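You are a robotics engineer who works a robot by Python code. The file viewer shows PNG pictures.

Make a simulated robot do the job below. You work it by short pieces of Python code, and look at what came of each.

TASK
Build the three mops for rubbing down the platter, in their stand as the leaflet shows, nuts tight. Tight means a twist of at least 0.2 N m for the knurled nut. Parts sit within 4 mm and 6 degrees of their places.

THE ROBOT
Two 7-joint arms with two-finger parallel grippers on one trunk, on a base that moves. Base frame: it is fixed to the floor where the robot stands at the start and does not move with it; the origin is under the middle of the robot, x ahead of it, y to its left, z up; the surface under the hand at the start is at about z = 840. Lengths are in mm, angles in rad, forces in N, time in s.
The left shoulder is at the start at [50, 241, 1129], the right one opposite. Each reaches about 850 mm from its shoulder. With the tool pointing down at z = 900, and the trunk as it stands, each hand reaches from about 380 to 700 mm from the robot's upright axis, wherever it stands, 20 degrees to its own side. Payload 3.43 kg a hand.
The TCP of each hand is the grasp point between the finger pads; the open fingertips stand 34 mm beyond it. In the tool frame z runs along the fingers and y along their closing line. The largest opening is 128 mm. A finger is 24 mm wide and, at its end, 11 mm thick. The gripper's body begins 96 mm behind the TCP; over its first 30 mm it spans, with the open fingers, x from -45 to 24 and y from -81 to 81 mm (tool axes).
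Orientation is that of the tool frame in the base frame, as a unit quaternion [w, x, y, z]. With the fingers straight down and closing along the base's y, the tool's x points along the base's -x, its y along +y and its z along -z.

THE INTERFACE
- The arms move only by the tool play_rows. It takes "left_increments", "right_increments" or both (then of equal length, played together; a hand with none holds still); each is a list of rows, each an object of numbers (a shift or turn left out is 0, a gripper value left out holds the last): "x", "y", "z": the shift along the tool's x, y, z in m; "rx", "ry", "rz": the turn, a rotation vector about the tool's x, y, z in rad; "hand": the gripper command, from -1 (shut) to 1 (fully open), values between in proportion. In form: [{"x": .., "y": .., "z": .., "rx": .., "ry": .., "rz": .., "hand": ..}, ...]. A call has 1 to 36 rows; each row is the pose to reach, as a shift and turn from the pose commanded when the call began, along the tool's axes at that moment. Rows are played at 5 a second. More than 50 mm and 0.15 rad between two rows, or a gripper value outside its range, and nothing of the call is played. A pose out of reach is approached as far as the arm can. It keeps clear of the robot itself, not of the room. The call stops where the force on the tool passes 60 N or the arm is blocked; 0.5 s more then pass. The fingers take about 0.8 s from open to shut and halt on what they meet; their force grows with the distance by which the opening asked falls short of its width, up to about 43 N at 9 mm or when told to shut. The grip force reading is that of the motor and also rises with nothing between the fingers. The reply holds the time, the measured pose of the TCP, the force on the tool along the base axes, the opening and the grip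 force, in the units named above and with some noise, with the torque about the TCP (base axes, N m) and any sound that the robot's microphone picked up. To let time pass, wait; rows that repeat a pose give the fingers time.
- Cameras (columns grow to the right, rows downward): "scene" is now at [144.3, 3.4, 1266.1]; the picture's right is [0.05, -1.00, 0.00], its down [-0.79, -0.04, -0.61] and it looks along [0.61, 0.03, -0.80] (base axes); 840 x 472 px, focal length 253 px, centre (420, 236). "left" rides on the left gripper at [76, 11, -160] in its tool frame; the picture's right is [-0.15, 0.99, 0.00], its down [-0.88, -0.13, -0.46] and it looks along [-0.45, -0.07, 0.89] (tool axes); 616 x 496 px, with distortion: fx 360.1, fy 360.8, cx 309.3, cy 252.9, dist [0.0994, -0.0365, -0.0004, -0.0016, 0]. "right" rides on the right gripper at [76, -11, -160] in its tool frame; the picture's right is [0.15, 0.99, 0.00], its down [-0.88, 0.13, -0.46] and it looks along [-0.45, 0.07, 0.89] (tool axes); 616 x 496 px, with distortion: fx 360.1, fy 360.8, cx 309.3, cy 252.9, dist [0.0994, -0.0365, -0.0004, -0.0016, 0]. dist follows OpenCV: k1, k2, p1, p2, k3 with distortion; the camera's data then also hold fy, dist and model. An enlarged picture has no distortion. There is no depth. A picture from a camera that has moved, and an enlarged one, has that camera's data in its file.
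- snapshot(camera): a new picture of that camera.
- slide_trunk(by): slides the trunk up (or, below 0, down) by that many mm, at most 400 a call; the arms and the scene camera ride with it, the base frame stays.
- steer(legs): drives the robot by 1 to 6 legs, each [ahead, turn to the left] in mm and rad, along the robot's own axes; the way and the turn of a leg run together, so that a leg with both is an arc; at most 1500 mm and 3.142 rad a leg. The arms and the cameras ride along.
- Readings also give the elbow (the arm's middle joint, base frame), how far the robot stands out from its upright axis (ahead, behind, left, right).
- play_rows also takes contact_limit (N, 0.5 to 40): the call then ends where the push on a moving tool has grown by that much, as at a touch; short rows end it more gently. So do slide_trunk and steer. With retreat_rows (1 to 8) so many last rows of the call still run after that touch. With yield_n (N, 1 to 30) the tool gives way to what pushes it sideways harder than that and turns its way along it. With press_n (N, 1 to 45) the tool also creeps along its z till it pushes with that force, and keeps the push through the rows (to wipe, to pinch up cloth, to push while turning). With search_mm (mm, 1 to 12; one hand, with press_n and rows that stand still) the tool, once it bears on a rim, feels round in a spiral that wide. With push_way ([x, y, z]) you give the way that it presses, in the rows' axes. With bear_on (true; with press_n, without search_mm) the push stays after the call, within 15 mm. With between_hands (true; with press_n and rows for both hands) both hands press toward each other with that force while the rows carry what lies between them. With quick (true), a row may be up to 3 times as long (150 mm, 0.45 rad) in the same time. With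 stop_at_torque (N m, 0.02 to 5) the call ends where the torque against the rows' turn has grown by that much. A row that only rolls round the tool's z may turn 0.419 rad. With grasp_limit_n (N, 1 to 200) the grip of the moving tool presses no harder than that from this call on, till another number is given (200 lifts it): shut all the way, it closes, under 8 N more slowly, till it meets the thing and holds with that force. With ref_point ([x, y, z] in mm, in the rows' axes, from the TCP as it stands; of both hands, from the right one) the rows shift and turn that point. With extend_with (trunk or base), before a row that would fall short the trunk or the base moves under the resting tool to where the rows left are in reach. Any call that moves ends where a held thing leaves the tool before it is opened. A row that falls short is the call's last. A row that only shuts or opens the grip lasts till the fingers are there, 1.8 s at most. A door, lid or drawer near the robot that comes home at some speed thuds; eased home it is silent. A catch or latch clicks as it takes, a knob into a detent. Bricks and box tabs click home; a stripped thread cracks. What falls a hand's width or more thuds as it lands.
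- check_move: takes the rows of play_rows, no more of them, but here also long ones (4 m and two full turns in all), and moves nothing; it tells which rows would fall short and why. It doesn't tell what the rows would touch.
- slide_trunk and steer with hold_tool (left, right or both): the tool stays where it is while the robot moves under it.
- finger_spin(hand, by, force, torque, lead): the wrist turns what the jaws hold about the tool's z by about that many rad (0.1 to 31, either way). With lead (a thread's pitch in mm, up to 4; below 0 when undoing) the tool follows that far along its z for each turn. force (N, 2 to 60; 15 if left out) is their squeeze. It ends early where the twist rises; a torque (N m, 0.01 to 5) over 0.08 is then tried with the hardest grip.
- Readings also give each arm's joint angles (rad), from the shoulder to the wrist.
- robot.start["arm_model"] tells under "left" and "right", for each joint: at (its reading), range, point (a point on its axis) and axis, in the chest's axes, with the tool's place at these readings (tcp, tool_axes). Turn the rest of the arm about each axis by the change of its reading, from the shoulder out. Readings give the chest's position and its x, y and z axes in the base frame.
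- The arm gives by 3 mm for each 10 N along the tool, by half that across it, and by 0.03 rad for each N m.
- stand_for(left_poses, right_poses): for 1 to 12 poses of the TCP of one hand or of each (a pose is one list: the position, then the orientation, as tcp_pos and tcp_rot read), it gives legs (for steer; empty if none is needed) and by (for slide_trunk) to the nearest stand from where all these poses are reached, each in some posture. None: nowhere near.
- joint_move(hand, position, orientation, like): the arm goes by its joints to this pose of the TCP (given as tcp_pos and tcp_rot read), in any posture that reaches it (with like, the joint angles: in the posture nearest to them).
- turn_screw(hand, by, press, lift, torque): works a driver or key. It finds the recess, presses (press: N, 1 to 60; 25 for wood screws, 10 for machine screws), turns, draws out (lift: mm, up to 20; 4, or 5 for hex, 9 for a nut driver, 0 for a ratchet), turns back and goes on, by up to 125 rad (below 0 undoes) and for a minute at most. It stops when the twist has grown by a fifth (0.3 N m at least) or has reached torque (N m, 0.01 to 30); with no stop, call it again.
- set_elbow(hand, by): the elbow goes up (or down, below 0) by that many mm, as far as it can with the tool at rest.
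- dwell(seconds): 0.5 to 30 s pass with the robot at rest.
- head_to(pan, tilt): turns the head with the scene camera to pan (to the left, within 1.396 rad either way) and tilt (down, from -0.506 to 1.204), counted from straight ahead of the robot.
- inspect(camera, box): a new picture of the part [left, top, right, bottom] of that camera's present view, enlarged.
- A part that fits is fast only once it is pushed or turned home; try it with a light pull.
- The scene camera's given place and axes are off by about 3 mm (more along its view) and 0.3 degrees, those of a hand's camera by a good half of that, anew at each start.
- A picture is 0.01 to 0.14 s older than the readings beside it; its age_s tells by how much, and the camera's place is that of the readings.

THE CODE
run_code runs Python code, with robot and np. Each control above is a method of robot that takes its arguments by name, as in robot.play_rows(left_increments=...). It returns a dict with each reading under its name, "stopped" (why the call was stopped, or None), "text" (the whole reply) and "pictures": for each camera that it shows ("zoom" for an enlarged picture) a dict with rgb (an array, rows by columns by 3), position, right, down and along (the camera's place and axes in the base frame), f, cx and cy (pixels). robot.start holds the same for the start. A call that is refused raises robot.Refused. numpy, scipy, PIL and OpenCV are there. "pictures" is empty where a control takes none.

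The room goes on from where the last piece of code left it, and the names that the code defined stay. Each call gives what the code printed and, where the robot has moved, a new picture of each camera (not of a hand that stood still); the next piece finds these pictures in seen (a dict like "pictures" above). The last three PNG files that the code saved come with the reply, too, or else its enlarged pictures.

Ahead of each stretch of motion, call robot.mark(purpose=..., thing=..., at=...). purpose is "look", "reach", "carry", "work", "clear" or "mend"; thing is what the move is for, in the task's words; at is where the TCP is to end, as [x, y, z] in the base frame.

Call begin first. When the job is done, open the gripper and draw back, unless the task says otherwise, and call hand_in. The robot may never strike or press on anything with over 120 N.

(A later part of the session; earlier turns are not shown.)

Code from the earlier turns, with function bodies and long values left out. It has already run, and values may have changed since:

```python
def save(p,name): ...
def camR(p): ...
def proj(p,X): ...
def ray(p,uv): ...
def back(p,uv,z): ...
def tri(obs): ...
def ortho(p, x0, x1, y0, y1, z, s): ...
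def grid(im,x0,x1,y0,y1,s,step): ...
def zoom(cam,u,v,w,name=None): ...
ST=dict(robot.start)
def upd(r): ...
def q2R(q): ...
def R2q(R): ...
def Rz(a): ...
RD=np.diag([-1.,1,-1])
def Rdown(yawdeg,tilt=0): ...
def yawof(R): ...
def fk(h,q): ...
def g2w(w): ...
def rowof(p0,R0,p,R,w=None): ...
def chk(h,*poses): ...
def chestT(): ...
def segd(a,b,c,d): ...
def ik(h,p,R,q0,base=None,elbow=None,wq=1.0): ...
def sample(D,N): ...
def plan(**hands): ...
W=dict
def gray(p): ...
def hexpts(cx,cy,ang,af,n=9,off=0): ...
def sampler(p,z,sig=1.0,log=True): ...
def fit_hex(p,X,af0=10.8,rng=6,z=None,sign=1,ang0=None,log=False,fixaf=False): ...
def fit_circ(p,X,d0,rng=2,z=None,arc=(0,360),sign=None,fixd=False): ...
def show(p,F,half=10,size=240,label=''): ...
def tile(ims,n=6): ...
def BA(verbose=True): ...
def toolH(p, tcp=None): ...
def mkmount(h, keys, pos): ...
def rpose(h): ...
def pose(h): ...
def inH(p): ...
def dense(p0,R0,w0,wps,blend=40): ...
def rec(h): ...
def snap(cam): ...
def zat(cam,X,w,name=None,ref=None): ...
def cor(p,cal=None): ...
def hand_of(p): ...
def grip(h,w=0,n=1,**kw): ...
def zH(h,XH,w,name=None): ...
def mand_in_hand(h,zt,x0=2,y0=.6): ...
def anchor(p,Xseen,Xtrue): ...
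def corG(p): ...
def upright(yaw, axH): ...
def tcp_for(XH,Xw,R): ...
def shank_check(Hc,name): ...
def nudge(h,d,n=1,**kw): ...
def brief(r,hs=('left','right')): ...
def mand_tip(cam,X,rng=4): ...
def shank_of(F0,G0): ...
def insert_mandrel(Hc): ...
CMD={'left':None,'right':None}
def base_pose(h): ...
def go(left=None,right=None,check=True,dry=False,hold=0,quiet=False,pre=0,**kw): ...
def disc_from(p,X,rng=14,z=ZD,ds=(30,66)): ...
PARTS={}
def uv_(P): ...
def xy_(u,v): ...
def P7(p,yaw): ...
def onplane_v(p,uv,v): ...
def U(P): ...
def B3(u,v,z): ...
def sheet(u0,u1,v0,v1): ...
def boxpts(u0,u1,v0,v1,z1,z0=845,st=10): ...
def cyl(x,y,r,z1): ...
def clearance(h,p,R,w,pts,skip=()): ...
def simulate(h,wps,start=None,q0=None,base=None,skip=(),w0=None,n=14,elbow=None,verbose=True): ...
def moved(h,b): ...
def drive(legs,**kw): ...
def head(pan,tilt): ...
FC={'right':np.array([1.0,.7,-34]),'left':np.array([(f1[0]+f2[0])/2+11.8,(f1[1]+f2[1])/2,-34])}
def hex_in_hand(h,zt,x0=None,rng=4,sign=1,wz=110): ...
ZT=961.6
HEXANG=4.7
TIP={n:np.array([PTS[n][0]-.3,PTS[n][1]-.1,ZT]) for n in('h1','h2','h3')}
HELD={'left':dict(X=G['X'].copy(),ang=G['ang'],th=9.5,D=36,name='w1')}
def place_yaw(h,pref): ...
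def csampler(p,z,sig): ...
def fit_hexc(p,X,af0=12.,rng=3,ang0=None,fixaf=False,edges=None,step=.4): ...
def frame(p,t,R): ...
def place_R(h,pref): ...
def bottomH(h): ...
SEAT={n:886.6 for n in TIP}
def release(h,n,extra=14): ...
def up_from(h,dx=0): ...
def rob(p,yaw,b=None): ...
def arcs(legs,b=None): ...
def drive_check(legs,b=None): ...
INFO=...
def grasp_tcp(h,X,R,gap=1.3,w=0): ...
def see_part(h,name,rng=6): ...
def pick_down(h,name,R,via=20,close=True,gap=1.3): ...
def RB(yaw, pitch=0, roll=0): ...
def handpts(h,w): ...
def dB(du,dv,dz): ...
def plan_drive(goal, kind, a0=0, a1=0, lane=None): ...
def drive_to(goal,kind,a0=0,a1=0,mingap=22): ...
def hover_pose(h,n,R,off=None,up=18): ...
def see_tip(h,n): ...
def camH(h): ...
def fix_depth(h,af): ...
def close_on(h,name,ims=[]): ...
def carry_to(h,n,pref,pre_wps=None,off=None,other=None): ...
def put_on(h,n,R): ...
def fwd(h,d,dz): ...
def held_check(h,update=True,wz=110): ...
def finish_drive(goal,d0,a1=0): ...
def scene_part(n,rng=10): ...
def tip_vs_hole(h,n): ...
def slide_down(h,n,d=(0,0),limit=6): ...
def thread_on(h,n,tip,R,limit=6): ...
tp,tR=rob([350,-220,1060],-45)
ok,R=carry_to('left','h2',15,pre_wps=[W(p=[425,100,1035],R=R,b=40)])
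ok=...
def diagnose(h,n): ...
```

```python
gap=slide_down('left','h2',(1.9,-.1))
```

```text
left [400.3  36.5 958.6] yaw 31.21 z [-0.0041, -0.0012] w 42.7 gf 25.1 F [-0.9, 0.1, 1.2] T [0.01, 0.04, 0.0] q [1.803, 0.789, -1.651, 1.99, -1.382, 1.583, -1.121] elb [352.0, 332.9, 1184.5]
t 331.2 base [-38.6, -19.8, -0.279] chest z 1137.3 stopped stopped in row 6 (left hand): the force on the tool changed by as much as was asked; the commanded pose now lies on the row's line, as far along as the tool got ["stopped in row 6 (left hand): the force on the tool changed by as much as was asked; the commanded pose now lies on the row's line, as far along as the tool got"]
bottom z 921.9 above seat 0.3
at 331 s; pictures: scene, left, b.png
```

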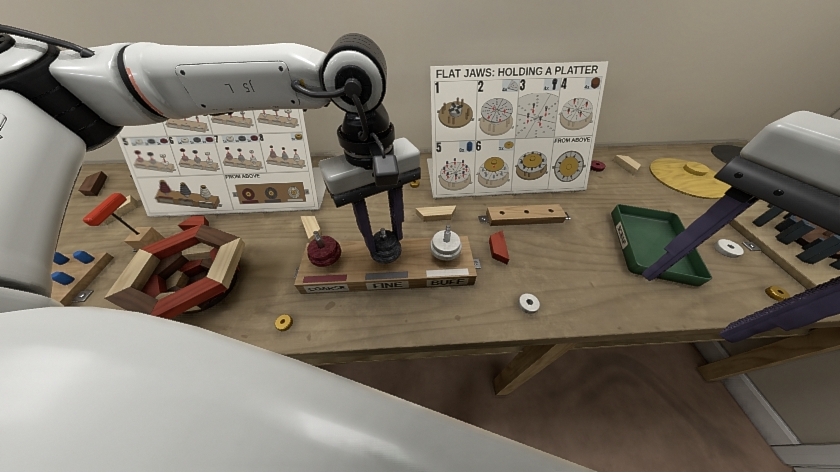

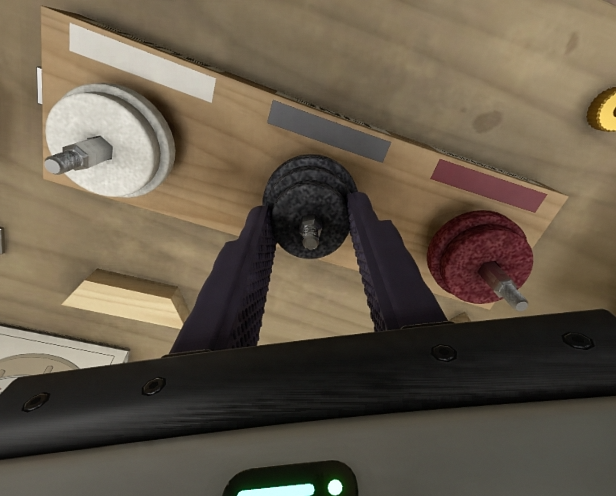

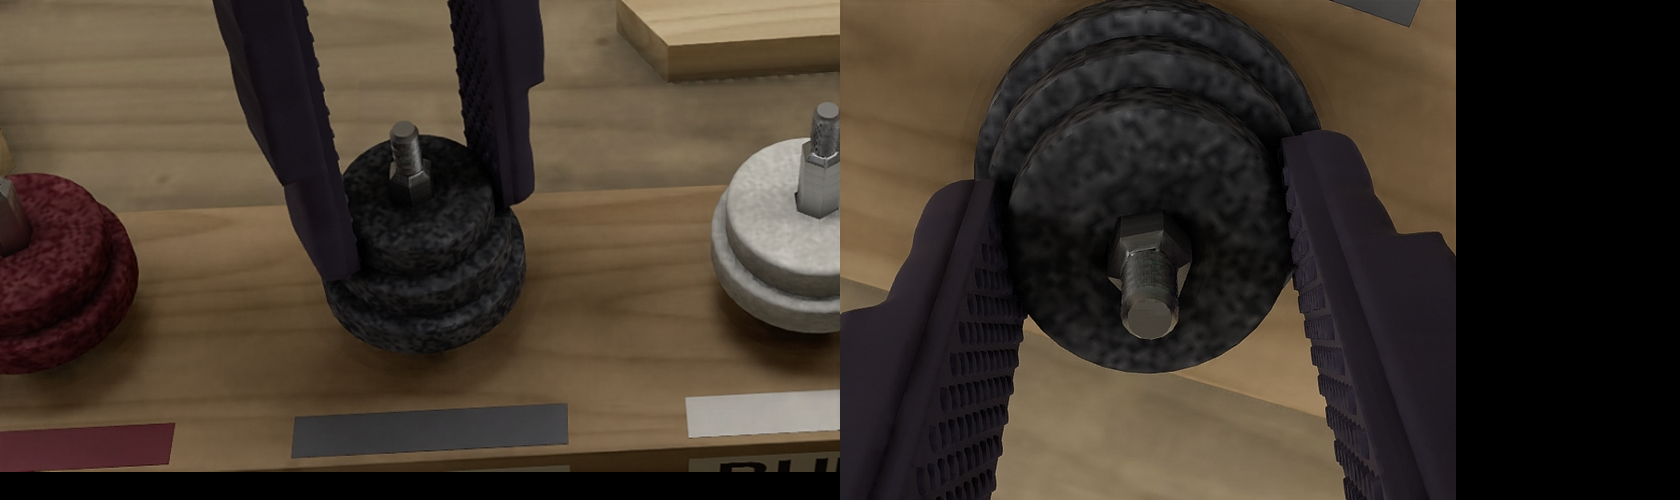

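```python
robot.mark(purpose='clear',thing='third grey disc',at=[400,160,1070])
release('left','h2',extra=16)
tp,tR=rob([370,290,1070],70)
r=go(left=[up_from('left',3),W(p=tp,R=tR,w=68)])
s=zat('scene',TIP['h2']-[0,0,40],240); save(s,'b.png')
RWd=Rdown(-60); gWd=grasp_tcp('right',PARTS['Wd']['X'],RWd)
RRa=Rdown(88); gRa=grasp_tcp('left',PARTS['Ra']['X'],RRa)
goal=(*xy_(-20,-705),-.12)
legs=plan_drive(goal,1,-25,40); print(legs); b=drive_check(legs)
q,st=simulate('right',[W(p=gWd+[-20,-10,110],R=RWd,b=60),W(p=gWd+[0,0,52],v=28)],start=moved('right',b),base=b); simulate('right',[W(p=gWd)],start=st,q0=q,base=b,n=4)
b2=drive_check([[25,-.62]],b)
q,st=simulate('left',[W(p=gRa+[-60,-50,120],R=RRa,b=60),W(p=gRa+[-3,-6,50],v=28)],start=moved('left',b2),base=b2); simulate('left',[W(p=gRa)],start=st,q0=q,base=b2,n=4);
```

```text
left [ 396.4  157.  1070.5] yaw 54.05 z [0.0035, -0.0031] w 67.9 gf 0.0 F [0.7, -0.4, 0.8] T [-0.01, -0.01, 0.03] q [2.044, 1.115, -1.545, 2.005, -1.18, 1.88, -0.963] elb [286.8, 418.5, 1206.7]
t 333.7 base [-38.6, -19.7, -0.279] chest z 1136.3 stopped None []
  err [-0.2  -1.06  0.5 ] [-3.1 -3.5 -1.4]
[[-25.0, -1.197], [679.3, 0.0], [40.0, 1.356]]
end 36 -704 -0.12 uv [ -20. -705.] edge gap 68 leg gap 140
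right ikerr 0.0 margin 0.15 q [ 1.7   0.06 -1.64  1.48 -1.44  1.52 -0.8 ] elb [ 364. -984. 1175.] {'jig': (36, 'hand', [440.0, -732.0, 985.0]), 'jigpost': (59, 'hand', [382.0, -893.0, 1040.0]), 'tray': (34, 'hand', [465.0, -701.0, 927.0])}
right ikerr 0.0 margin 0.45 q [ 1.62  0.05 -1.71  1.48 -1.51  1.44 -0.8 ] elb [ 366. -983. 1148.] {'jig': (47, 'hand', [465.0, -701.0, 875.0]), 'tray': (23, 'hand', [465.0, -701.0, 875.0])}
end 59 -715 -0.74 uv [   1. -717.] edge gap 31 leg gap 145
left ikerr 0.0 margin 0.12 q [ 1.79  1.36 -1.77  1.22 -1.53  1.6  -1.  ] elb [ 522. -406. 1151.] {'wall': (25, 'hand', [780.0, -559.0, 925.0]), 'leafR': (46, 'hand', [780.0, -559.0, 925.0])}
left ikerr 0.0 margin 0.41 q [ 1.69  1.36 -1.82  1.2  -1.5   1.46 -1.03] elb [ 522. -407. 1142.] {'leafR': (35, 'fore', [783.0, -553.0, 875.0]), 'wall': (21, 'hand', [783.0, -553.0, 875.0])}
at 334 s; pictures: scene, left, b.png
```

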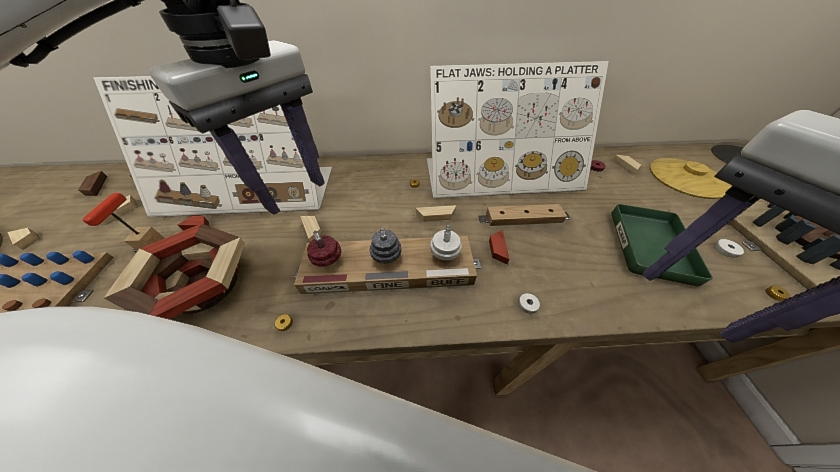

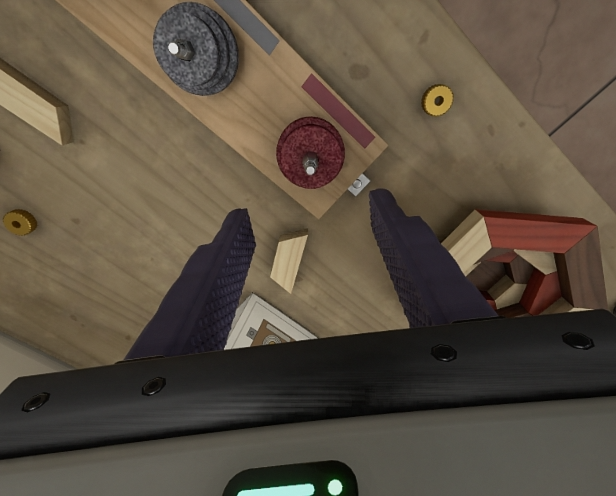

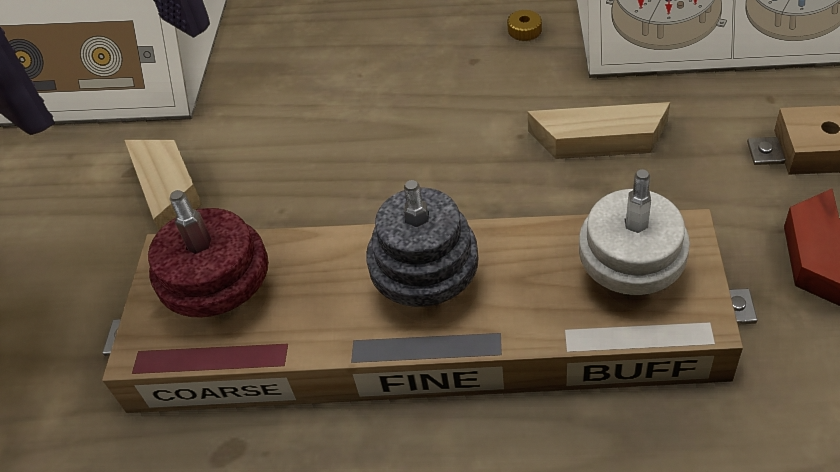

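```python
robot.mark(purpose='reach',thing='third white disc',at=gWd.round().tolist())
goal=(*xy_(-20,-715),-.12)
r=drive_to(goal,1,-25,40)
wps=[W(p=gWd+[-45,0,120],R=RWd,b=60,w=66),W(p=gWd+[0,0,52],v=28)]
q,st=simulate('right',wps); simulate('right',[W(p=gWd)],start=st,q0=q,n=4)
if not r['stopped']:
    r=go(right=wps,hold=1)
    if r: ok=pick_down('right','Wd',RWd); print(ok)
legs=[[10,-.68-ST['robot x, y, heading'][2]]]; b2=drive_check(legs)
q,st=simulate('left',[W(p=gRa+[-60,-50,120],R=RRa,b=60),W(p=gRa+[-3,-6,50],v=28)],start=moved('left',b2),base=b2); simulate('left',[W(p=gRa)],start=st,q0=q,base=b2,n=4);
```

```text
[[-25.0, -1.197], [689.3, 0.0], [40.0, 1.356]]
end 37 -714 -0.12 uv [ -20. -715.] edge gap 67 leg gap 140
[[690.7, -0.049], [40.0, 1.383]]
end 38 -714 -0.12 uv [ -20. -715.] edge gap 67 leg gap 133
left [ 436.6 -466.2 1070.3] yaw 63.51 z [0.0017, -0.0004] w 67.9 gf 0.0 F [0.1, -0.5, 0.7] T [0.0, 0.04, -0.01] q [2.04, 1.11, -1.545, 2.005, -1.182, 1.88, -0.962] elb [287.2, -225.0, 1205.6]
right [ 361.8 -968.1 1060.5] yaw -51.05 z [0.0008, 0.0026] w 67.8 gf 0.1 F [0.6, -0.8, 0.1] T [0.02, -0.01, 0.0] q [1.909, 0.948, -1.389, 2.094, -1.154, 1.854, -1.138] elb [216.7, -1216.9, 1204.7]
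t 344.4 base [39.5, -713.1, -0.111] chest z 1137.4 stopped None []
stands out [436.0, 280.0, 573.0, 544.0]
right ikerr 0.0 margin 0.16 q [ 1.71  0.04 -1.65  1.48 -1.43  1.51 -0.78] elb [ 370. -986. 1178.] {'jig': (48, 'hand', [415.0, -734.0, 1000.0]), 'tray': (34, 'hand', [465.0, -701.0, 927.0])}
right ikerr 0.0 margin 0.44 q [ 1.63  0.04 -1.72  1.48 -1.5   1.43 -0.77] elb [ 372. -985. 1151.] {'jig': (47, 'hand', [465.0, -701.0, 875.0]), 'tray': (23, 'hand', [465.0, -701.0, 875.0])}
right [ 466.4 -701.7  926.8] yaw -59.87 z [-0.0028, 0.004] w 66.8 gf 0.0 F [-0.1, 0.4, 0.2] T [0.02, 0.02, -0.01] q [1.709, 0.049, -1.648, 1.477, -1.422, 1.511, -0.789] elb [368.7, -987.8, 1178.5]
t 347.2 base [39.5, -713.0, -0.111] chest z 1137.4 stopped None []
  err [ 1.31 -0.26 -0.2 ] [4.  2.8 2.2]
see Wd [ 465.05 -703.19  851.7 ] d [-1.14 -1.23] ang 14.7 af 11.93 sc 7.8
right [ 463.1 -703.5  874.5] yaw -59.90 z [-0.0042, 0.0026] w 66.8 gf 0.0 F [1.3, -0.2, -0.2] T [0.01, 0.04, 0.01] q [1.625, 0.047, -1.716, 1.494, -1.501, 1.431, -0.771] elb [374.0, -988.1, 1151.4]
t 348.6 base [39.5, -713.0, -0.111] chest z 1137.4 stopped None []
  err [-0.85 -0.83 -0.5 ] [2.6 4.2 1.7]
see Wd [ 464.82 -703.81  851.7 ] d [-0.23 -0.62] ang 14.6 af 11.97 sc 5.7
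in hand [  1.24   1.39 -22.79] overlap 11.2
width 42.5 gf 26.0 F [0.6, -0.8, 0.5]
held Wd moved [-0.33  0.14] ang 0.2 af 11.96 sc 5.3 bottom-top [-0.02 -0.05] sc 5.3
True
end 49 -717 -0.68 uv [  -9. -718.] edge gap 43 leg gap 150
left ikerr 0.0 margin 0.13 q [ 1.75  1.22 -1.76  1.1  -1.51  1.58 -1.05] elb [ 515. -418. 1156.] {'wall': (25, 'hand', [780.0, -559.0, 925.0]), 'leafR': (46, 'hand', [780.0, -559.0, 925.0])}
left ikerr 0.0 margin 0.42 q [ 1.65  1.22 -1.78  1.07 -1.48  1.46 -1.07] elb [ 516. -419. 1143.] {'leafR': (36, 'hand', [783.0, -553.0, 875.0]), 'wall': (21, 'hand', [783.0, -553.0, 875.0])}
at 350 s; pictures: scene, right, left, a.png
```

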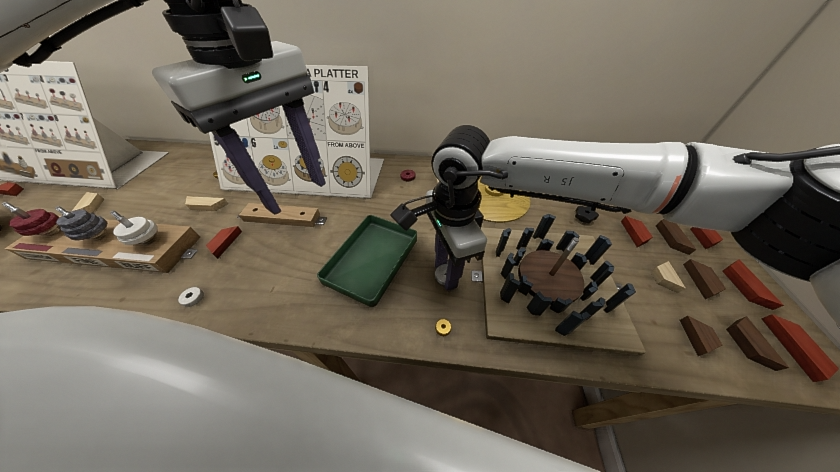

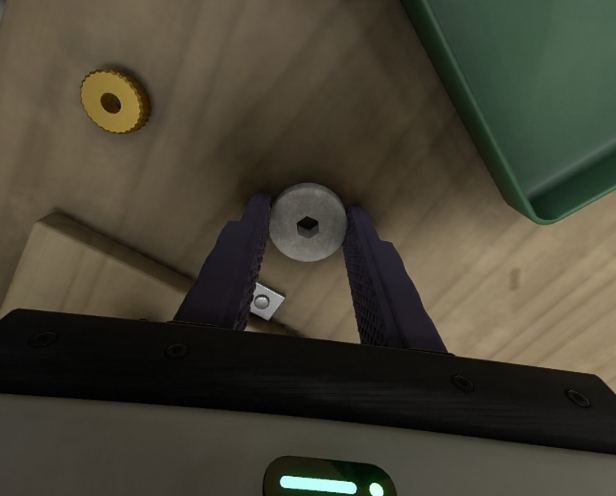

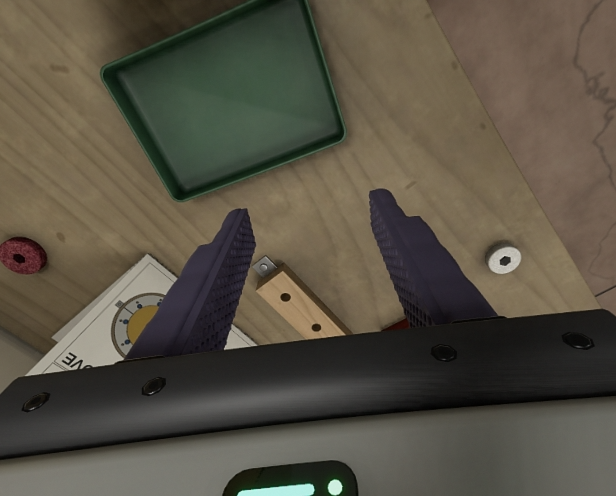

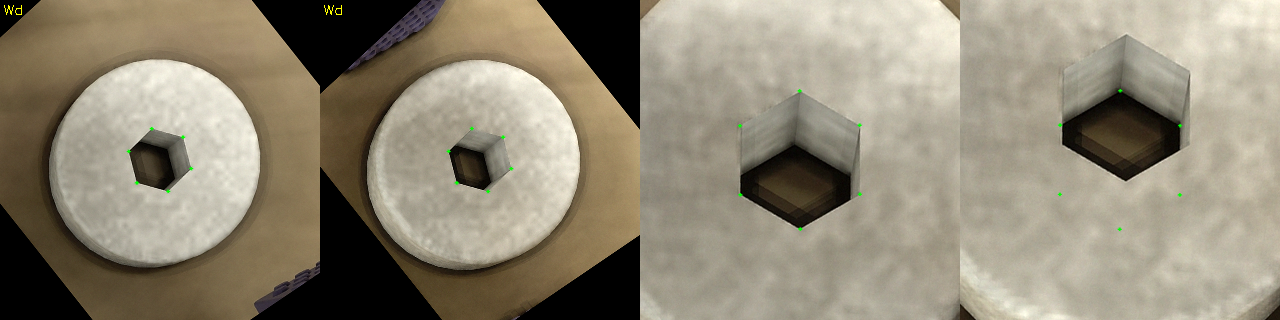

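```python
pn=zat('right',[357,-709,851],120,'r_Nc'); ps=zat('scene',[357,-709,848],60,'s_Nc'); save(tile([pn['rgb'],ps['rgb']]),'c.png')
t,R=pose('right'); tp,tR=rob([350,-210,1060],-50)
robot.mark(purpose='carry',thing='third white disc to the stand',at=tp.round().tolist())
wps=[W(p=t+[0,0,90],v=26,b=30),W(p=t+[-50,-20,175],b=60),W(p=tp,R=tR)]; simulate('right',wps)
r=go(right=wps)
robot.mark(purpose='reach',thing='third red disc',at=gRa.round().tolist())
r=drive(legs)
wps=[W(p=gRa+[-60,-50,120],R=RRa,b=60,w=66),W(p=gRa+[-3,-6,50],v=28)]
q,st=simulate('left',wps); simulate('left',[W(p=gRa)],start=st,q0=q,n=4)
if not r['stopped']:
    r=go(left=wps,hold=1)
    s=zat('scene',[790,-540,1000],220); save(s,'b.png')
```

```text
right ikerr 0.0 margin 0.16 q [ 1.9   0.92 -1.38  2.09 -1.16  1.85 -1.02] elb [  227. -1213.  1206.] {'jig': (46, 'hand', [462.0, -702.0, 874.0]), 'tray': (38, 'hand', [462.0, -702.0, 874.0])}
right [ 363.8 -961.5 1062.2] yaw -56.55 z [-0.0042, -0.001] w 42.5 gf 25.5 F [0.1, -0.3, 0.8] T [0.04, 0.01, 0.03] q [1.902, 0.916, -1.379, 2.084, -1.154, 1.859, -1.018] elb [226.7, -1212.3, 1204.5]
t 353.5 base [39.5, -713.0, -0.111] chest z 1135.1 stopped None []
  err [-0.28 -1.02  2.2 ] [-1.   4.2 -3.3]
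left [ 515.9 -716.5 1070.1] yaw 31.45 z [0.0031, -0.0014] w 67.9 gf 0.0 F [0.3, -0.5, -0.3] T [-0.04, 0.0, 0.0] q [2.04, 1.11, -1.541, 2.002, -1.18, 1.883, -0.963] elb [514.0, -435.3, 1205.4]
right [  192.8 -1097.5  1061.3] yaw -88.70 z [-0.0057, 0.0017] w 42.5 gf 25.5 F [0.6, -0.6, -0.8] T [-0.03, 0.02, 0.03] q [1.902, 0.915, -1.379, 2.084, -1.154, 1.859, -1.014] elb [-57.0, -1239.6, 1204.9]
t 355.6 base [47.1, -717.5, -0.67] chest z 1135.9 stopped None []
stands out [436.0, 280.0, 573.0, 537.0]
left ikerr 0.0 margin 0.12 q [ 1.75  1.2  -1.75  1.09 -1.51  1.59 -1.05] elb [ 515. -418. 1155.] {'wall': (25, 'hand', [780.0, -559.0, 925.0]), 'leafR': (46, 'hand', [780.0, -559.0, 925.0])}
left ikerr 0.0 margin 0.42 q [ 1.65  1.2  -1.78  1.07 -1.48  1.46 -1.07] elb [ 516. -419. 1141.] {'leafR': (36, 'hand', [783.0, -553.0, 875.0]), 'wall': (21, 'hand', [783.0, -553.0, 875.0])}
left [ 779.3 -560.2  923.4] yaw 87.86 z [0.001, -0.0012] w 65.5 gf 0.1 F [0.2, 0.7, -0.1] T [-0.03, -0.01, -0.04] q [1.712, 1.203, -1.703, 1.093, -1.524, 1.593, -1.049] elb [515.2, -417.3, 1152.0]
t 358.7 base [47.1, -717.6, -0.672] chest z 1136.6 stopped None []
  err [-0.7  -0.95 -1.6 ] [-1.2 -1.  -2.5]
at 359 s; pictures: scene, right, left, c.png, b.png
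```

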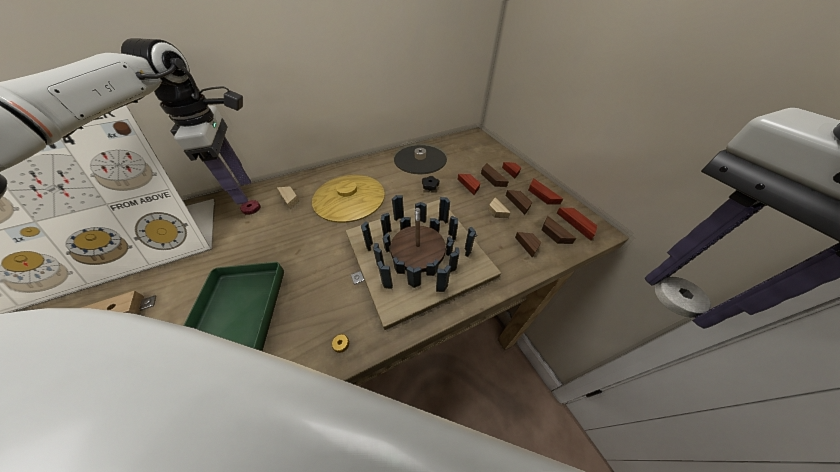

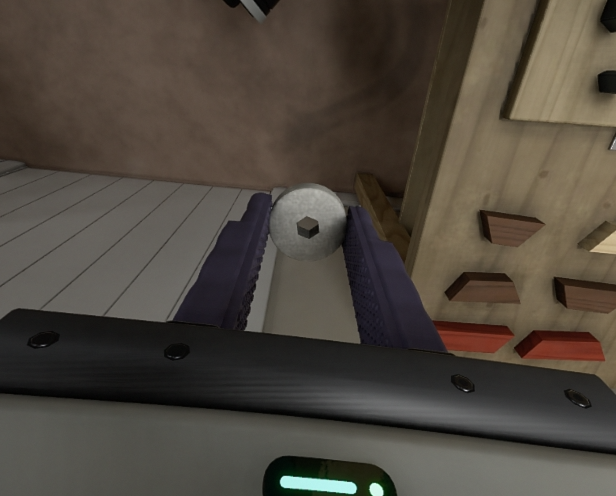

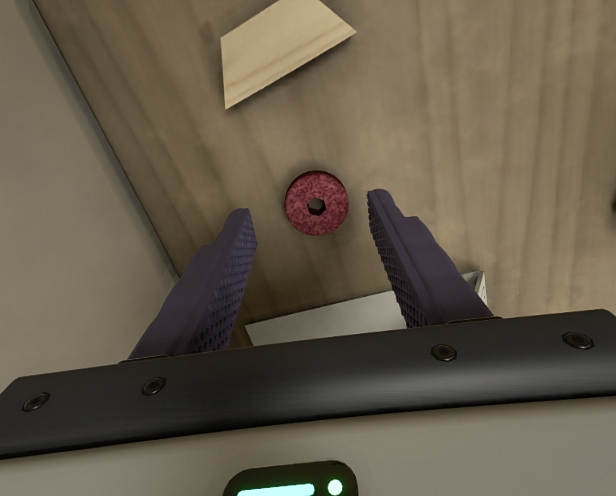

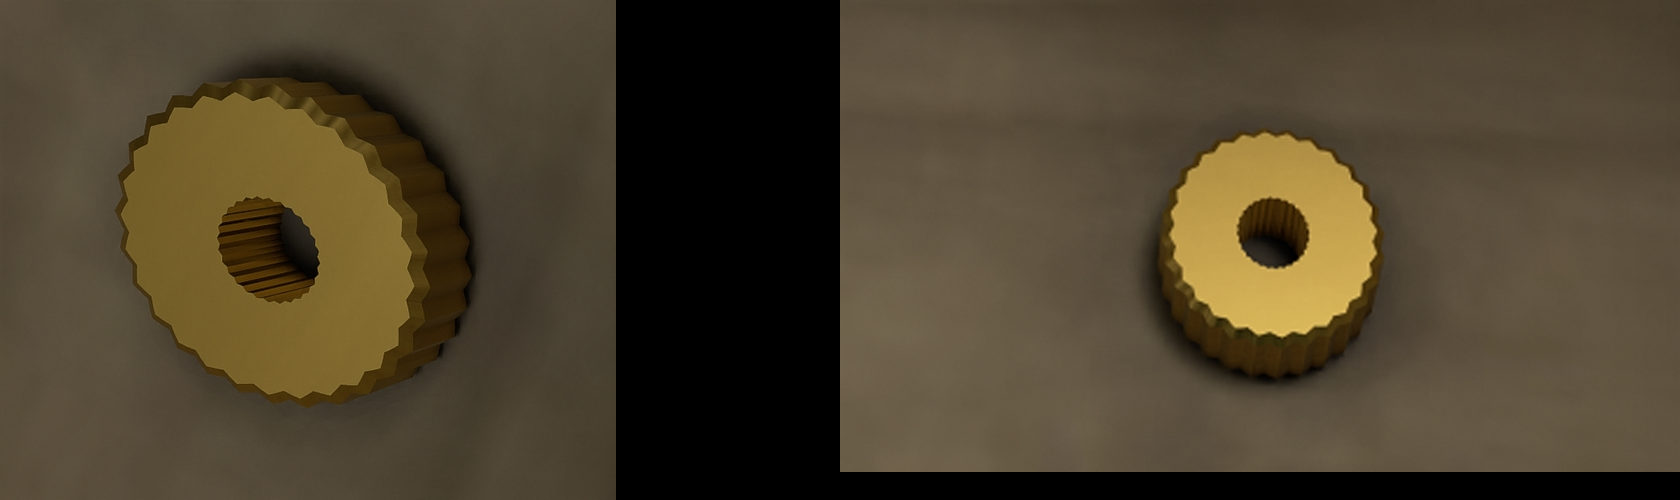

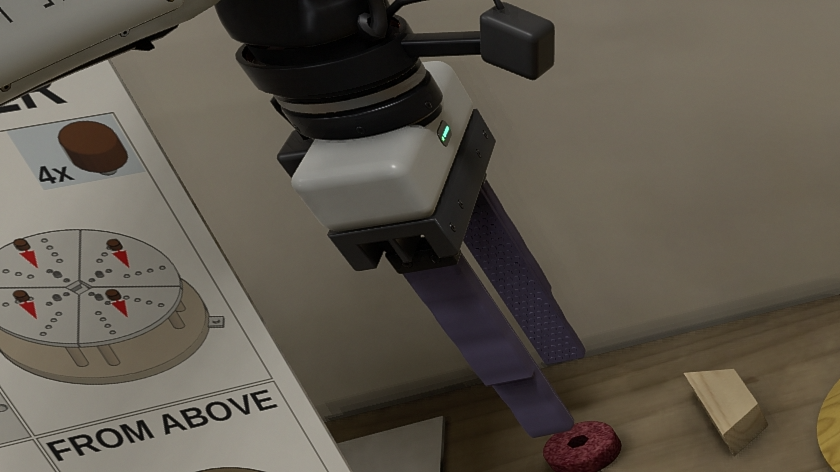

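```python
print(PARTS); print(INFO); print(HELD); print(SEAT); print(FC)
print(pose('left'), pose('right'), gRa)
```

```text
{'Wa': {'X': array([558.14,  67.93, 851.7 ]), 'ang': -17.990105301306045, 'af': 11.97268621726544, 'sc': 7.914240575102691}, 'Wb': {'X': array([ 325.31, -232.33,  851.7 ]), 'ang': np.float64(15.390502802911335)}, 'Ga': {'X': array([705.8 ,  82.04, 851.7 ]), 'ang': -10.606754597086258, 'af': 12.014138637683018, 'sc': 7.111400134805162}, 'Gb': {'X': array([ 380.99, -334.86,  851.7 ]), 'ang': -14.68697106672954, 'af': 11.967976015636525, 'sc': 7.761064569425877}, 'Gd': {'X': array([252.79, 579.78, 851.7 ]), 'ang': np.float64(23.243534586694082)}, 'w1': {'X': array([741.88, 173.04, 848.7 ]), 'ang': np.float64(4.281017810308207), 'af': np.float64(11.565573578933261), 'sc': np.float64(0.4172158102674526), 'D': np.float64(34.75)}, 'Wc': {'X': array([593.64, 980.65, 851.7 ]), 'ang': 25.577597423567767, 'af': 11.943586931123221, 'sc': 9.565388229379929}, 'Gc': {'X': array([543.75, 838.77, 851.7 ]), 'ang': -16.951711576811817, 'af': 12.019532445692601, 'sc': 6.720592138435255}, 'Rd': {'X': array([230.54, 880.16, 851.7 ]), 'ang': -17.981132350663152, 'af': 11.94764732284844, 'sc': 4.814835073512089}, 'Ra': {'X': array([ 781.74, -551.17,  851.7 ]), 'ang': -25.078308325080123, 'af': 11.846052938422966, 'sc': 3.7270531534261093}, 'Rb': {'X': array([ 661.15, -600.45,  851.7 ]), 'ang': -10.40577040622302, 'af': 11.997342568042999, 'sc': 6.747280202086155}, 'Wd': {'X': array([ 464.82, -703.81,  851.7 ]), 'ang': 14.581021672307756, 'af': 11.969158897145544, 'sc': 5.709795939730157}, 'Rc': {'X': array([  778.14, -1183.22,   851.7 ]), 'ang': -9.136962793508005, 'af': 11.971172557308819, 'sc': 6.4523889074395875}, 'w3': {'X': array([ 838.13, -529.42,  849.7 ]), 'ang':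 22.783420812372455, 'af': 12.004269358834849, 'sc': 8.476288174770325}, 'w2': {'X': array([  471.52, -1096.92,   849.7 ]), 'ang': -15.88862281411607, 'af': 11.859621574662597, 'sc': 10.025384560084314}}
{'w2': (36, 10), 'w3': (36, 10), 'Wa': (60, 12.5), 'Ga': (60, 12.5), 'Rb': (60, 12.5), 'Wc': (52, 12.5), 'Gb': (52, 12.5), 'Rc': (52, 12.5), 'Wd': (44, 12.5), 'Gc': (44, 12.5), 'Ra': (44, 12.5), 'Wb': (36, 12.5), 'Gd': (36, 12.5), 'Rd': (36, 12.5)}
{'right': {'name': 'Wd', 'D': 44, 'th': 12.5, 'X': array([  0.88,   0.75, -22.79]), 'R': array([[ 0.97, -0.25, -0.  ],
       [ 0.25,  0.97, -0.  ],
       [ 0.  ,  0.  ,  1.  ]])}}
{'h1': 921.6, 'h2': 934.1, 'h3': 921.6}
{'right': array([  1. ,   0.7, -34. ]), 'left': array([  2.04,   1.34, -34.  ])}
(array([ 779.3, -560.2,  923.4]), array([[-0.04, -1.  ,  0.  ],
       [-1.  ,  0.04, -0.  ],
       [ 0.  , -0.  , -1.  ]])) (array([  192.6, -1097.8,  1061.2]), array([[-0.02,  1.  , -0.01],
       [ 1.  ,  0.02,  0.  ],
       [ 0.  , -0.  , -1.  ]])) [ 783.   -553.25  875.  ]
at 359 s; pictures: none, as the robot has not moved
```

```python
ok=pick_down('left','Ra',RRa); print(ok)
```

```text
see Ra [ 775.04 -551.5   851.7 ] d [-6.7  -0.33] ang -26.1 af 11.96 sc 6.3
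left [ 775.  -551.7  875. ] yaw 87.79 z [0.0035, -0.0001] w 65.5 gf 0.1 F [-0.6, 0.1, -0.3] T [0.02, -0.03, -0.03] q [1.609, 1.234, -1.719, 1.129, -1.513, 1.473, -1.044] elb [511.7, -405.0, 1137.5]
t 360.1 base [47.1, -717.6, -0.672] chest z 1136.6 stopped None []
  err [-1.3   1.88  0.  ] [-0.1 -3.5 -3.7]
see Ra [ 775.54 -550.36  851.7 ] d [0.5  1.13] ang -26.2 af 12.02 sc 6.6
in hand [  1.35  -0.41 -23.3 ] overlap 10.7
width 42.4 gf 25.5 F [1.1, -0.2, 0.6]
held Ra moved [-0.56 -0.02] ang 0.8 af 12.03 sc 7.2 bottom-top [-0.12 -0.09] sc 5.6
True
at 363 s; pictures: scene, left, a.png
```

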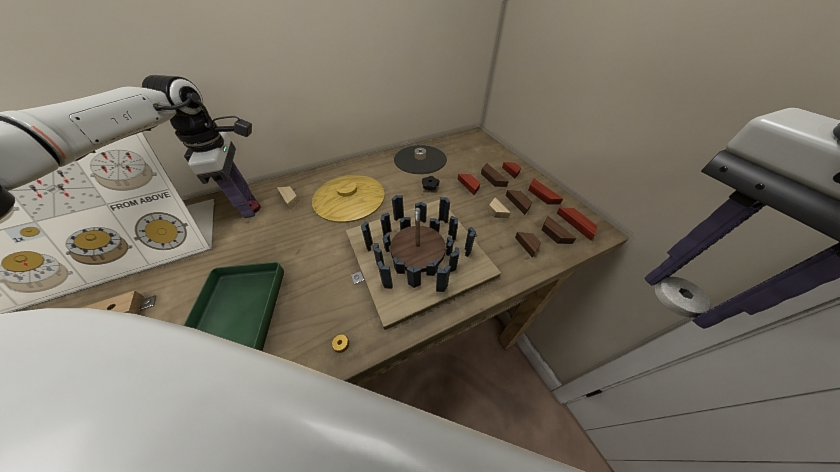

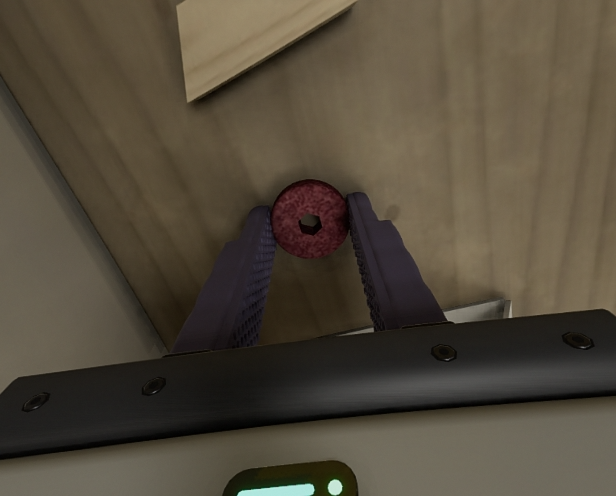

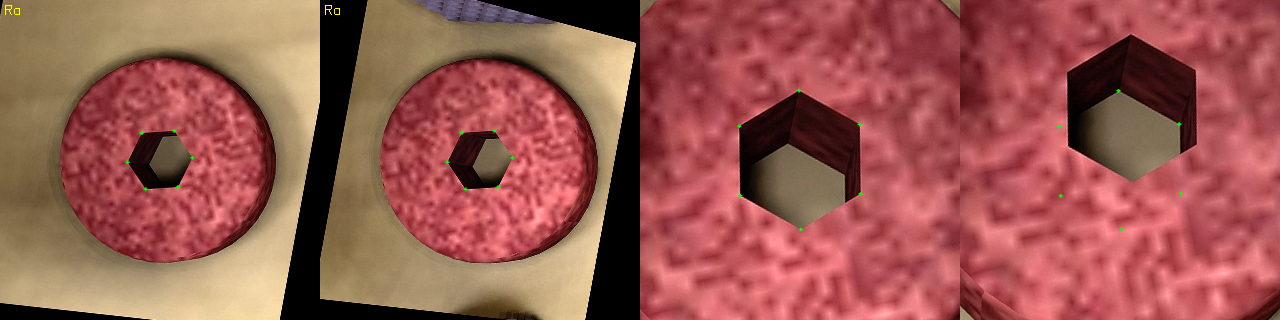

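```python
t,R=pose('left'); pT,RT=rob([370,290,1070],40)
print(pT,yawof(RT))
wl=[W(p=t+[-1,-6,50],v=22,b=20),W(p=t+[-60,-50,120],R=Rdown(70),b=50),W(p=pT,R=RT)]
simulate('left',wl,n=20); go(left=wl,dry=True)
for goal in [(-25,-20,-0.28),(-25,0,-0.3)]:
    legs=plan_drive(goal,-1,-70,0); print(legs); b=drive_check(legs)
print(yawof(place_R('left',20)),yawof(place_R('left',60)),yawof(place_R('right',-40)),yawof(place_R('right',-10)))
print(ST['stands out'])
```

```text
[ 517.19 -721.   1070.  ] 1.4972361672086762
left ikerr 0.0 margin 0.10 q [ 1.97  1.1  -1.47  1.99 -1.2   1.9  -1.47] elb [ 519. -439. 1201.] {'leafR': (35, 'hand', [776.0, -551.0, 875.0]), 'wall': (28, 'hand', [776.0, -551.0, 875.0])}
CHECK 16 rows: every row is in reach
[[-70.0, -0.835], [-638.6, 0.0], [0.0, 1.227]]
end -25 -20 -0.28 uv [-27. -18.] edge gap 46 leg gap 126
[[-70.0, -0.837], [-658.6, 0.0], [0.0, 1.209]]
end -25 0 -0.3 uv [-25.   2.] edge gap 46 leg gap 125
-2.153256778853465 57.846743221146525 -10.027786308417353 -10.027786308417353
[534.0, 280.0, 638.0, 538.0]
at 363 s; pictures: scene
```

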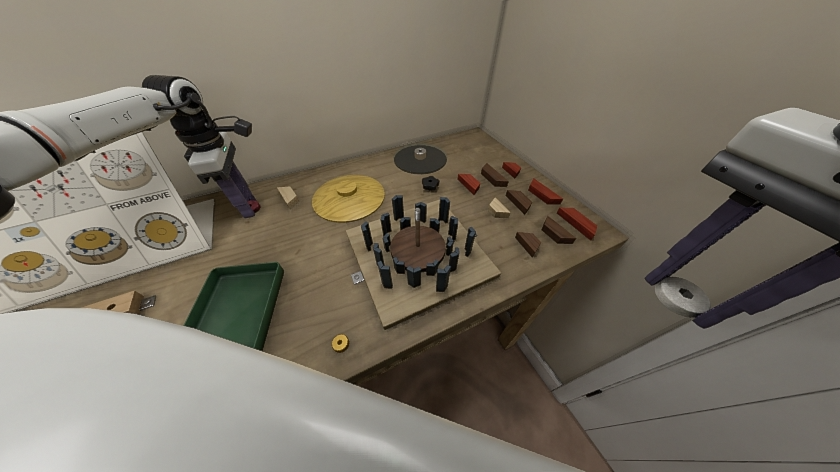

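```python
robot.mark(purpose='carry',thing='red 44 mm disc to the coarse mandrel',at=[*TIP['h1'][:2].round().tolist(),957])
r=go(left=wl)
if r and not r['stopped']:
    r=drive_to((-25,-20,-0.28),-1,-70,0)
    if not r['stopped']: head(0.3,0.85)
print(pose('left')[0],pose('right')[0],ST['left_gripper_width'],ST['right_gripper_width'])
```

```text
left [ 519.  -723.4 1070.1] yaw 1.59 z [0.0002, -0.0024] w 42.4 gf 25.6 F [-0.4, 0.0, -0.2] T [-0.02, 0.01, 0.0] q [2.012, 1.094, -1.518, 1.986, -1.192, 1.885, -1.484] elb [514.4, -440.3, 1207.7]
t 366.1 base [47.1, -717.6, -0.672] chest z 1136.3 stopped None []
  err [ 1.81 -2.4   0.1 ] [-2.4 -0.2  1.6]
[[-70.0, -0.835], [-638.6, 0.0], [0.0, 1.227]]
end -25 -20 -0.28 uv [-27. -18.] edge gap 46 leg gap 126
[[-636.2, -0.004], [0.0, 1.224]]
end -25 -20 -0.28 uv [-26. -18.] edge gap 56 leg gap 124
left [ 409.9  137.3 1070.2] yaw 23.16 z [0.0006, -0.0011] w 42.4 gf 25.4 F [0.2, -0.3, 0.6] T [-0.01, 0.03, -0.02] q [2.011, 1.093, -1.517, 1.983, -1.192, 1.887, -1.482] elb [303.7, 402.1, 1203.8]
right [ 243.  -330.3 1059.4] yaw -67.02 z [-0.0042, -0.0017] w 42.5 gf 25.9 F [0.7, 0.1, -0.5] T [0.02, 0.0, 0.0] q [1.899, 0.916, -1.379, 2.089, -1.157, 1.855, -1.014] elb [64.1, -550.4, 1205.3]
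t 375.5 base [-30.2, -29.1, -0.295] chest z 1136.0 stopped None []
stands out [433.0, 280.0, 570.0, 538.0]
[ 409.9  137.7 1070.2] [ 243.2 -330.  1059.5] 42.4 42.5
at 377 s; pictures: scene, right, left
```

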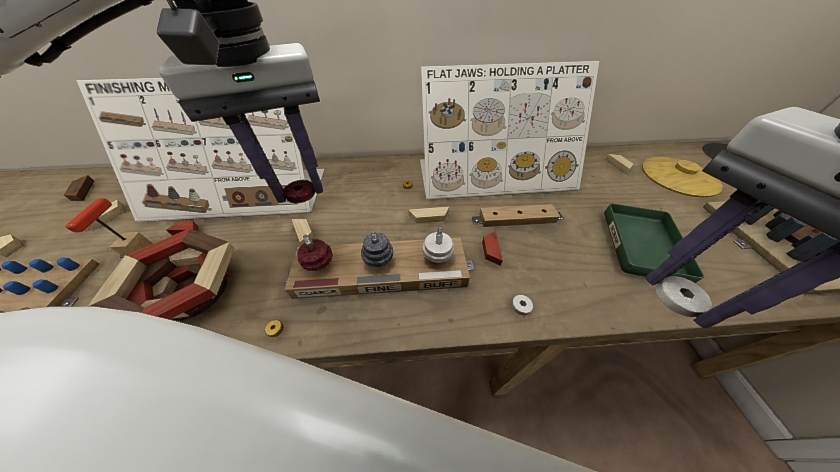

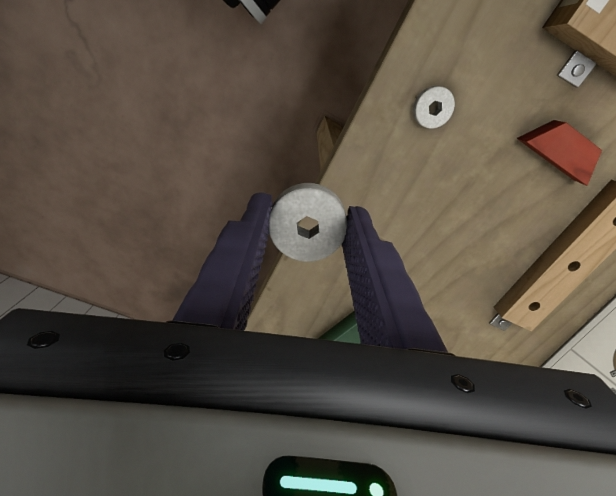

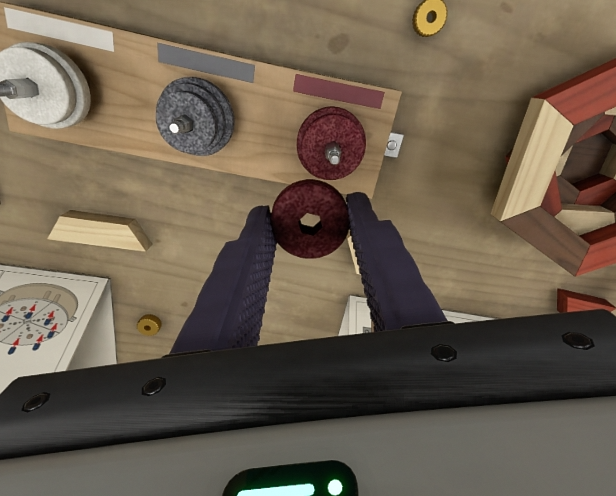

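```python
for h,n,prefs in (('left','h1',(-2,58)),('right','h3',(-10,-70))):
    for pref in prefs:
        R=place_R(h,pref); print(h,yawof(R))
        q,st=simulate(h,[W(p=hover_pose(h,n,R),R=R)],n=10)
        simulate(h,[W(p=tcp_for(bottomH(h),TIP[n],R)),W(p=tcp_for(bottomH(h),[*TIP[n][:2],SEAT[n]],R))],start=st,q0=q,n=5,skip=(n,'stand'))
ims=[]
for n in ('h1','h2','h3'):
    F,im=mand_tip('scene',TIP[n],5); print(n,F['X']-TIP[n],F['sc']); ims.append(im)
save(tile(ims),'a.png')
```

```text
left -2.153256778853465
left ikerr 0.0 margin 0.12 q [ 1.89  1.16 -1.55  2.03 -1.31  1.79 -1.99] elb [ 296.  414. 1181.] {'h1': (23, 'hand', [422.0, 150.0, 1015.0])}
left ikerr 0.0 margin 0.22 q [ 1.8   1.24 -1.61  2.21 -1.41  1.66 -1.92] elb [ 281.  430. 1162.] {}
left 57.846743221146525
left ikerr 0.0 margin 0.12 q [ 1.96  1.26 -1.61  2.09 -1.3   1.8  -0.99] elb [ 271.  435. 1178.] {'h1': (23, 'hand', [409.0, 178.0, 1015.0])}
left ikerr 0.0 margin 0.21 q [ 1.85  1.24 -1.68  2.2  -1.4   1.64 -0.87] elb [ 281.  429. 1167.] {}
right -10.027786308417353
right ikerr 0.0 margin 0.15 q [ 1.78 -0.11 -1.48  1.09 -1.42  1.73 -2.04] elb [ 249. -309. 1201.] {'h3': (23, 'hand', [441.0, -84.0, 1015.0])}
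right ikerr 0.0 margin 0.27 q [ 1.69 -0.04 -1.53  1.32 -1.46  1.64 -1.89] elb [ 250. -331. 1172.] {}
right -70.02778630841733
right ikerr 0.0 margin 0.15 q [ 1.81  0.01 -1.53  1.27 -1.35  1.69 -0.94] elb [ 239. -345. 1212.] {'h3': (23, 'hand', [420.0, -107.0, 1015.0])}
right ikerr 0.0 margin 0.32 q [ 1.73 -0.04 -1.59  1.33 -1.41  1.59 -0.85] elb [ 248. -331. 1185.] {}
h1 [ 0.45 -0.2   0.  ] 4.288160488106403
h2 [0.01 0.11 0.  ] 4.3410564123664255
h3 [0.59 0.02 0.  ] 4.35872683220024
at 377 s; pictures: a.png
```

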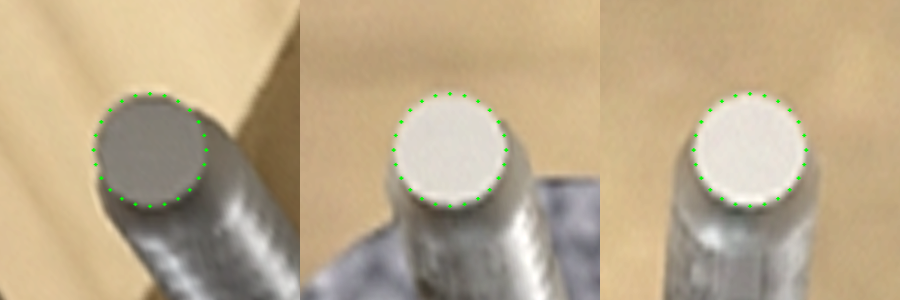

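```python
def flush_check(h,n):
    P=HELD[h]; t,R=pose(h); Rh=R@RD; top=t+Rh@P['X']
    ch=cor(zat(h,top,90)); Fh=fit_hexc(ch,top,rng=1.5,ang0=HEXANG); G=fit_circ(ch,np.array([top[0],top[1],ZT]),6,fixd=True,rng=2.5)
    cs=cor(zat('scene',TIP[n],100)); S=fit_circ(cs,TIP[n],6,fixd=True,rng=2.5); Fs=fit_hexc(cs,np.array([*TIP[n][:2],top[2]]),rng=3,ang0=HEXANG)
    dh=(G['X']-Fh['X'])[:2]; ds=(S['X']-Fs['X'])[:2]
    # the two views see the same offset but for an error in height: solve for it
    vh=(ch['position']-top); vh=vh[:2]/vh[2]; vs=(cs['position']-top); vs=vs[:2]/vs[2]
    A=np.array([[1,0,vh[0]],[0,1,vh[1]],[1,0,vs[0]],[0,1,vs[1]]]); sol=np.linalg.lstsq(A,np.r_[dh,ds],rcond=None)[0]
    print('top z %.1f'%top[2],'hand',dh,'sc %.1f %.1f ang %.1f'%(G['sc'],Fh['sc'],Fh['ang']),'scene',ds,'sc %.1f %.1f ang %.1f'%(S['sc'],Fs['sc'],Fs['ang']),'sol',sol,'res',np.abs(A@sol-np.r_[dh,ds]).max().round(2),'lean',(S['X']-TIP[n])[:2])
    save(tile([show(ch,G,10,320),show(ch,Fh,10,320),show(cs,S,10,320),show(cs,Fs,10,320)]),'c.png')
    good=min(G['sc'],Fh['sc'],S['sc'],Fs['sc'])>2.2 and np.abs(A@sol-np.r_[dh,ds]).max()<.5
    return good,sol[:2]
def put_on2(h,n,R,limit=6):
    F,Bm,ims=held_check(h); Ft,im=see_tip(h,n); save(tile(ims+[im]),'a.png')
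    if not(F['sc']>2.5 and abs(F['af']-12)<.3 and Ft['sc']>3.5 and np.linalg.norm(F['X'])<1.5 and np.linalg.norm((Bm['X']-F['X'])[:2])<.9): print('NOT SURE'); return False
    if abs(F['ang'])>1.5: R=place_R(h,yawof(R))
    Bh=bottomH(h); CMD[h]=None; top=np.array([*Ft['X'][:2],ZT])
    r=go(**{h:[W(p=tcp_for(Bh,top+[0,0,12],R),R=R,v=18,b=8),W(p=tcp_for(Bh,top+[0,0,5],R),v=5)]},quiet=True)
    CMD[h]=None; t,Rc=pose(h); d0=t+(Rc@RD)@Bh-top; c=np.array([-.5*d0[0],-.5*d0[1],0])
    r=go(**{h:[W(p=t+c+[0,0,-4],v=5,b=2),W(p=t+c+[0,0,-12.3-d0[2]],v=5)]},contact_limit=limit,quiet=True)
    if r['stopped']: return False
    good,d=flush_check(h,n)
    if not good or np.linalg.norm(d)>2.5: print('NOT SURE'); return False
    return slide_on(h,n,d,limit)
def slide_on(h,n,d,limit=6):
    t,R=base_pose(h); tm,Rm=pose(h); b=tm+(Rm@RD)@bottomH(h)
    r=go(**{h:[W(p=t+[d[0],d[1],-1],v=3,b=1),W(p=t+[d[0],d[1],SEAT[n]-3-b[2]],v=5)]},contact_limit=limit)
    t,R=pose(h); b=t+(R@RD)@bottomH(h); print('bottom z %.1f above seat %.1f'%(b[2],b[2]-SEAT[n]))
    s=zat('scene',TIP[n]-[0,0,45],130); a=zH(h,HELD[h]['X'],170); save(tile([s['rgb'],a['rgb']]),'b.png'); return b[2]-SEAT[n]<3.5
R=place_R('left',58)
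ok,R=carry_to('left','h1',58,pre_wps=[])
if ok: ok=put_on2('left','h1',R)
print(ok)
```

```text
left ikerr 0.0 margin 0.12 q [ 1.96  1.26 -1.61  2.09 -1.3   1.8  -0.99] elb [ 271.  435. 1178.] {'h1': (23, 'hand', [409.0, 178.0, 1015.0])}
left ikerr 0.0 margin 0.21 q [ 1.85  1.24 -1.68  2.2  -1.4   1.64 -0.87] elb [ 281.  429. 1167.] {}
left [ 409.6  177.3 1015.6] yaw 57.85 z [0.0007, -0.0027] w 42.4 gf 25.8 F [0.1, -0.1, -0.5] T [0.0, 0.0, 0.02] q [1.93, 1.269, -1.574, 2.093, -1.304, 1.806, -0.979] elb [270.6, 436.6, 1175.1]
t 378.4 base [-30.2, -29.1, -0.295] chest z 1136.0 stopped None []
  err [ 0.65 -0.39  0.19] [-0.9  2.3  0.1]
held Ra moved [0.01 0.01] ang 0.2 af 12.04 sc 6.8 bottom-top [-0.09 -0.11] sc 10.1
tip h1 [390.54 152.95 961.6 ] d [-0.8   1.05] sc 10.9
top z 961.3 hand [-0.05 -0.39] sc 10.5 6.9 ang 4.6 scene [-0.39 -0.56] sc 6.2 3.8 ang 5.9 sol [ 0.1  -0.21  0.56] res 0.01 lean [ 0.57 -0.13]
left [389.7 152.2 979.3] yaw 57.70 z [-0.0001, -0.0042] w 42.4 gf 25.4 F [0.1, 0.1, -0.7] T [-0.03, 0.0, -0.01] q [1.913, 1.234, -1.655, 2.189, -1.339, 1.698, -0.873] elb [280.6, 428.5, 1170.6]
t 382.1 base [-30.2, -29.1, -0.295] chest z 1133.3 stopped stopped in row 3 (left hand): the force on the tool changed by as much as was asked; the commanded pose now lies on the row's line, as far along as the tool got ["stopped in row 3 (left hand): the force on the tool changed by as much as was asked; the commanded pose now lies on the row's line, as far along as the tool got"]
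bottom z 943.5 above seat 21.9
False
at 382 s; pictures: scene, left, a.png, c.png, b.png
```

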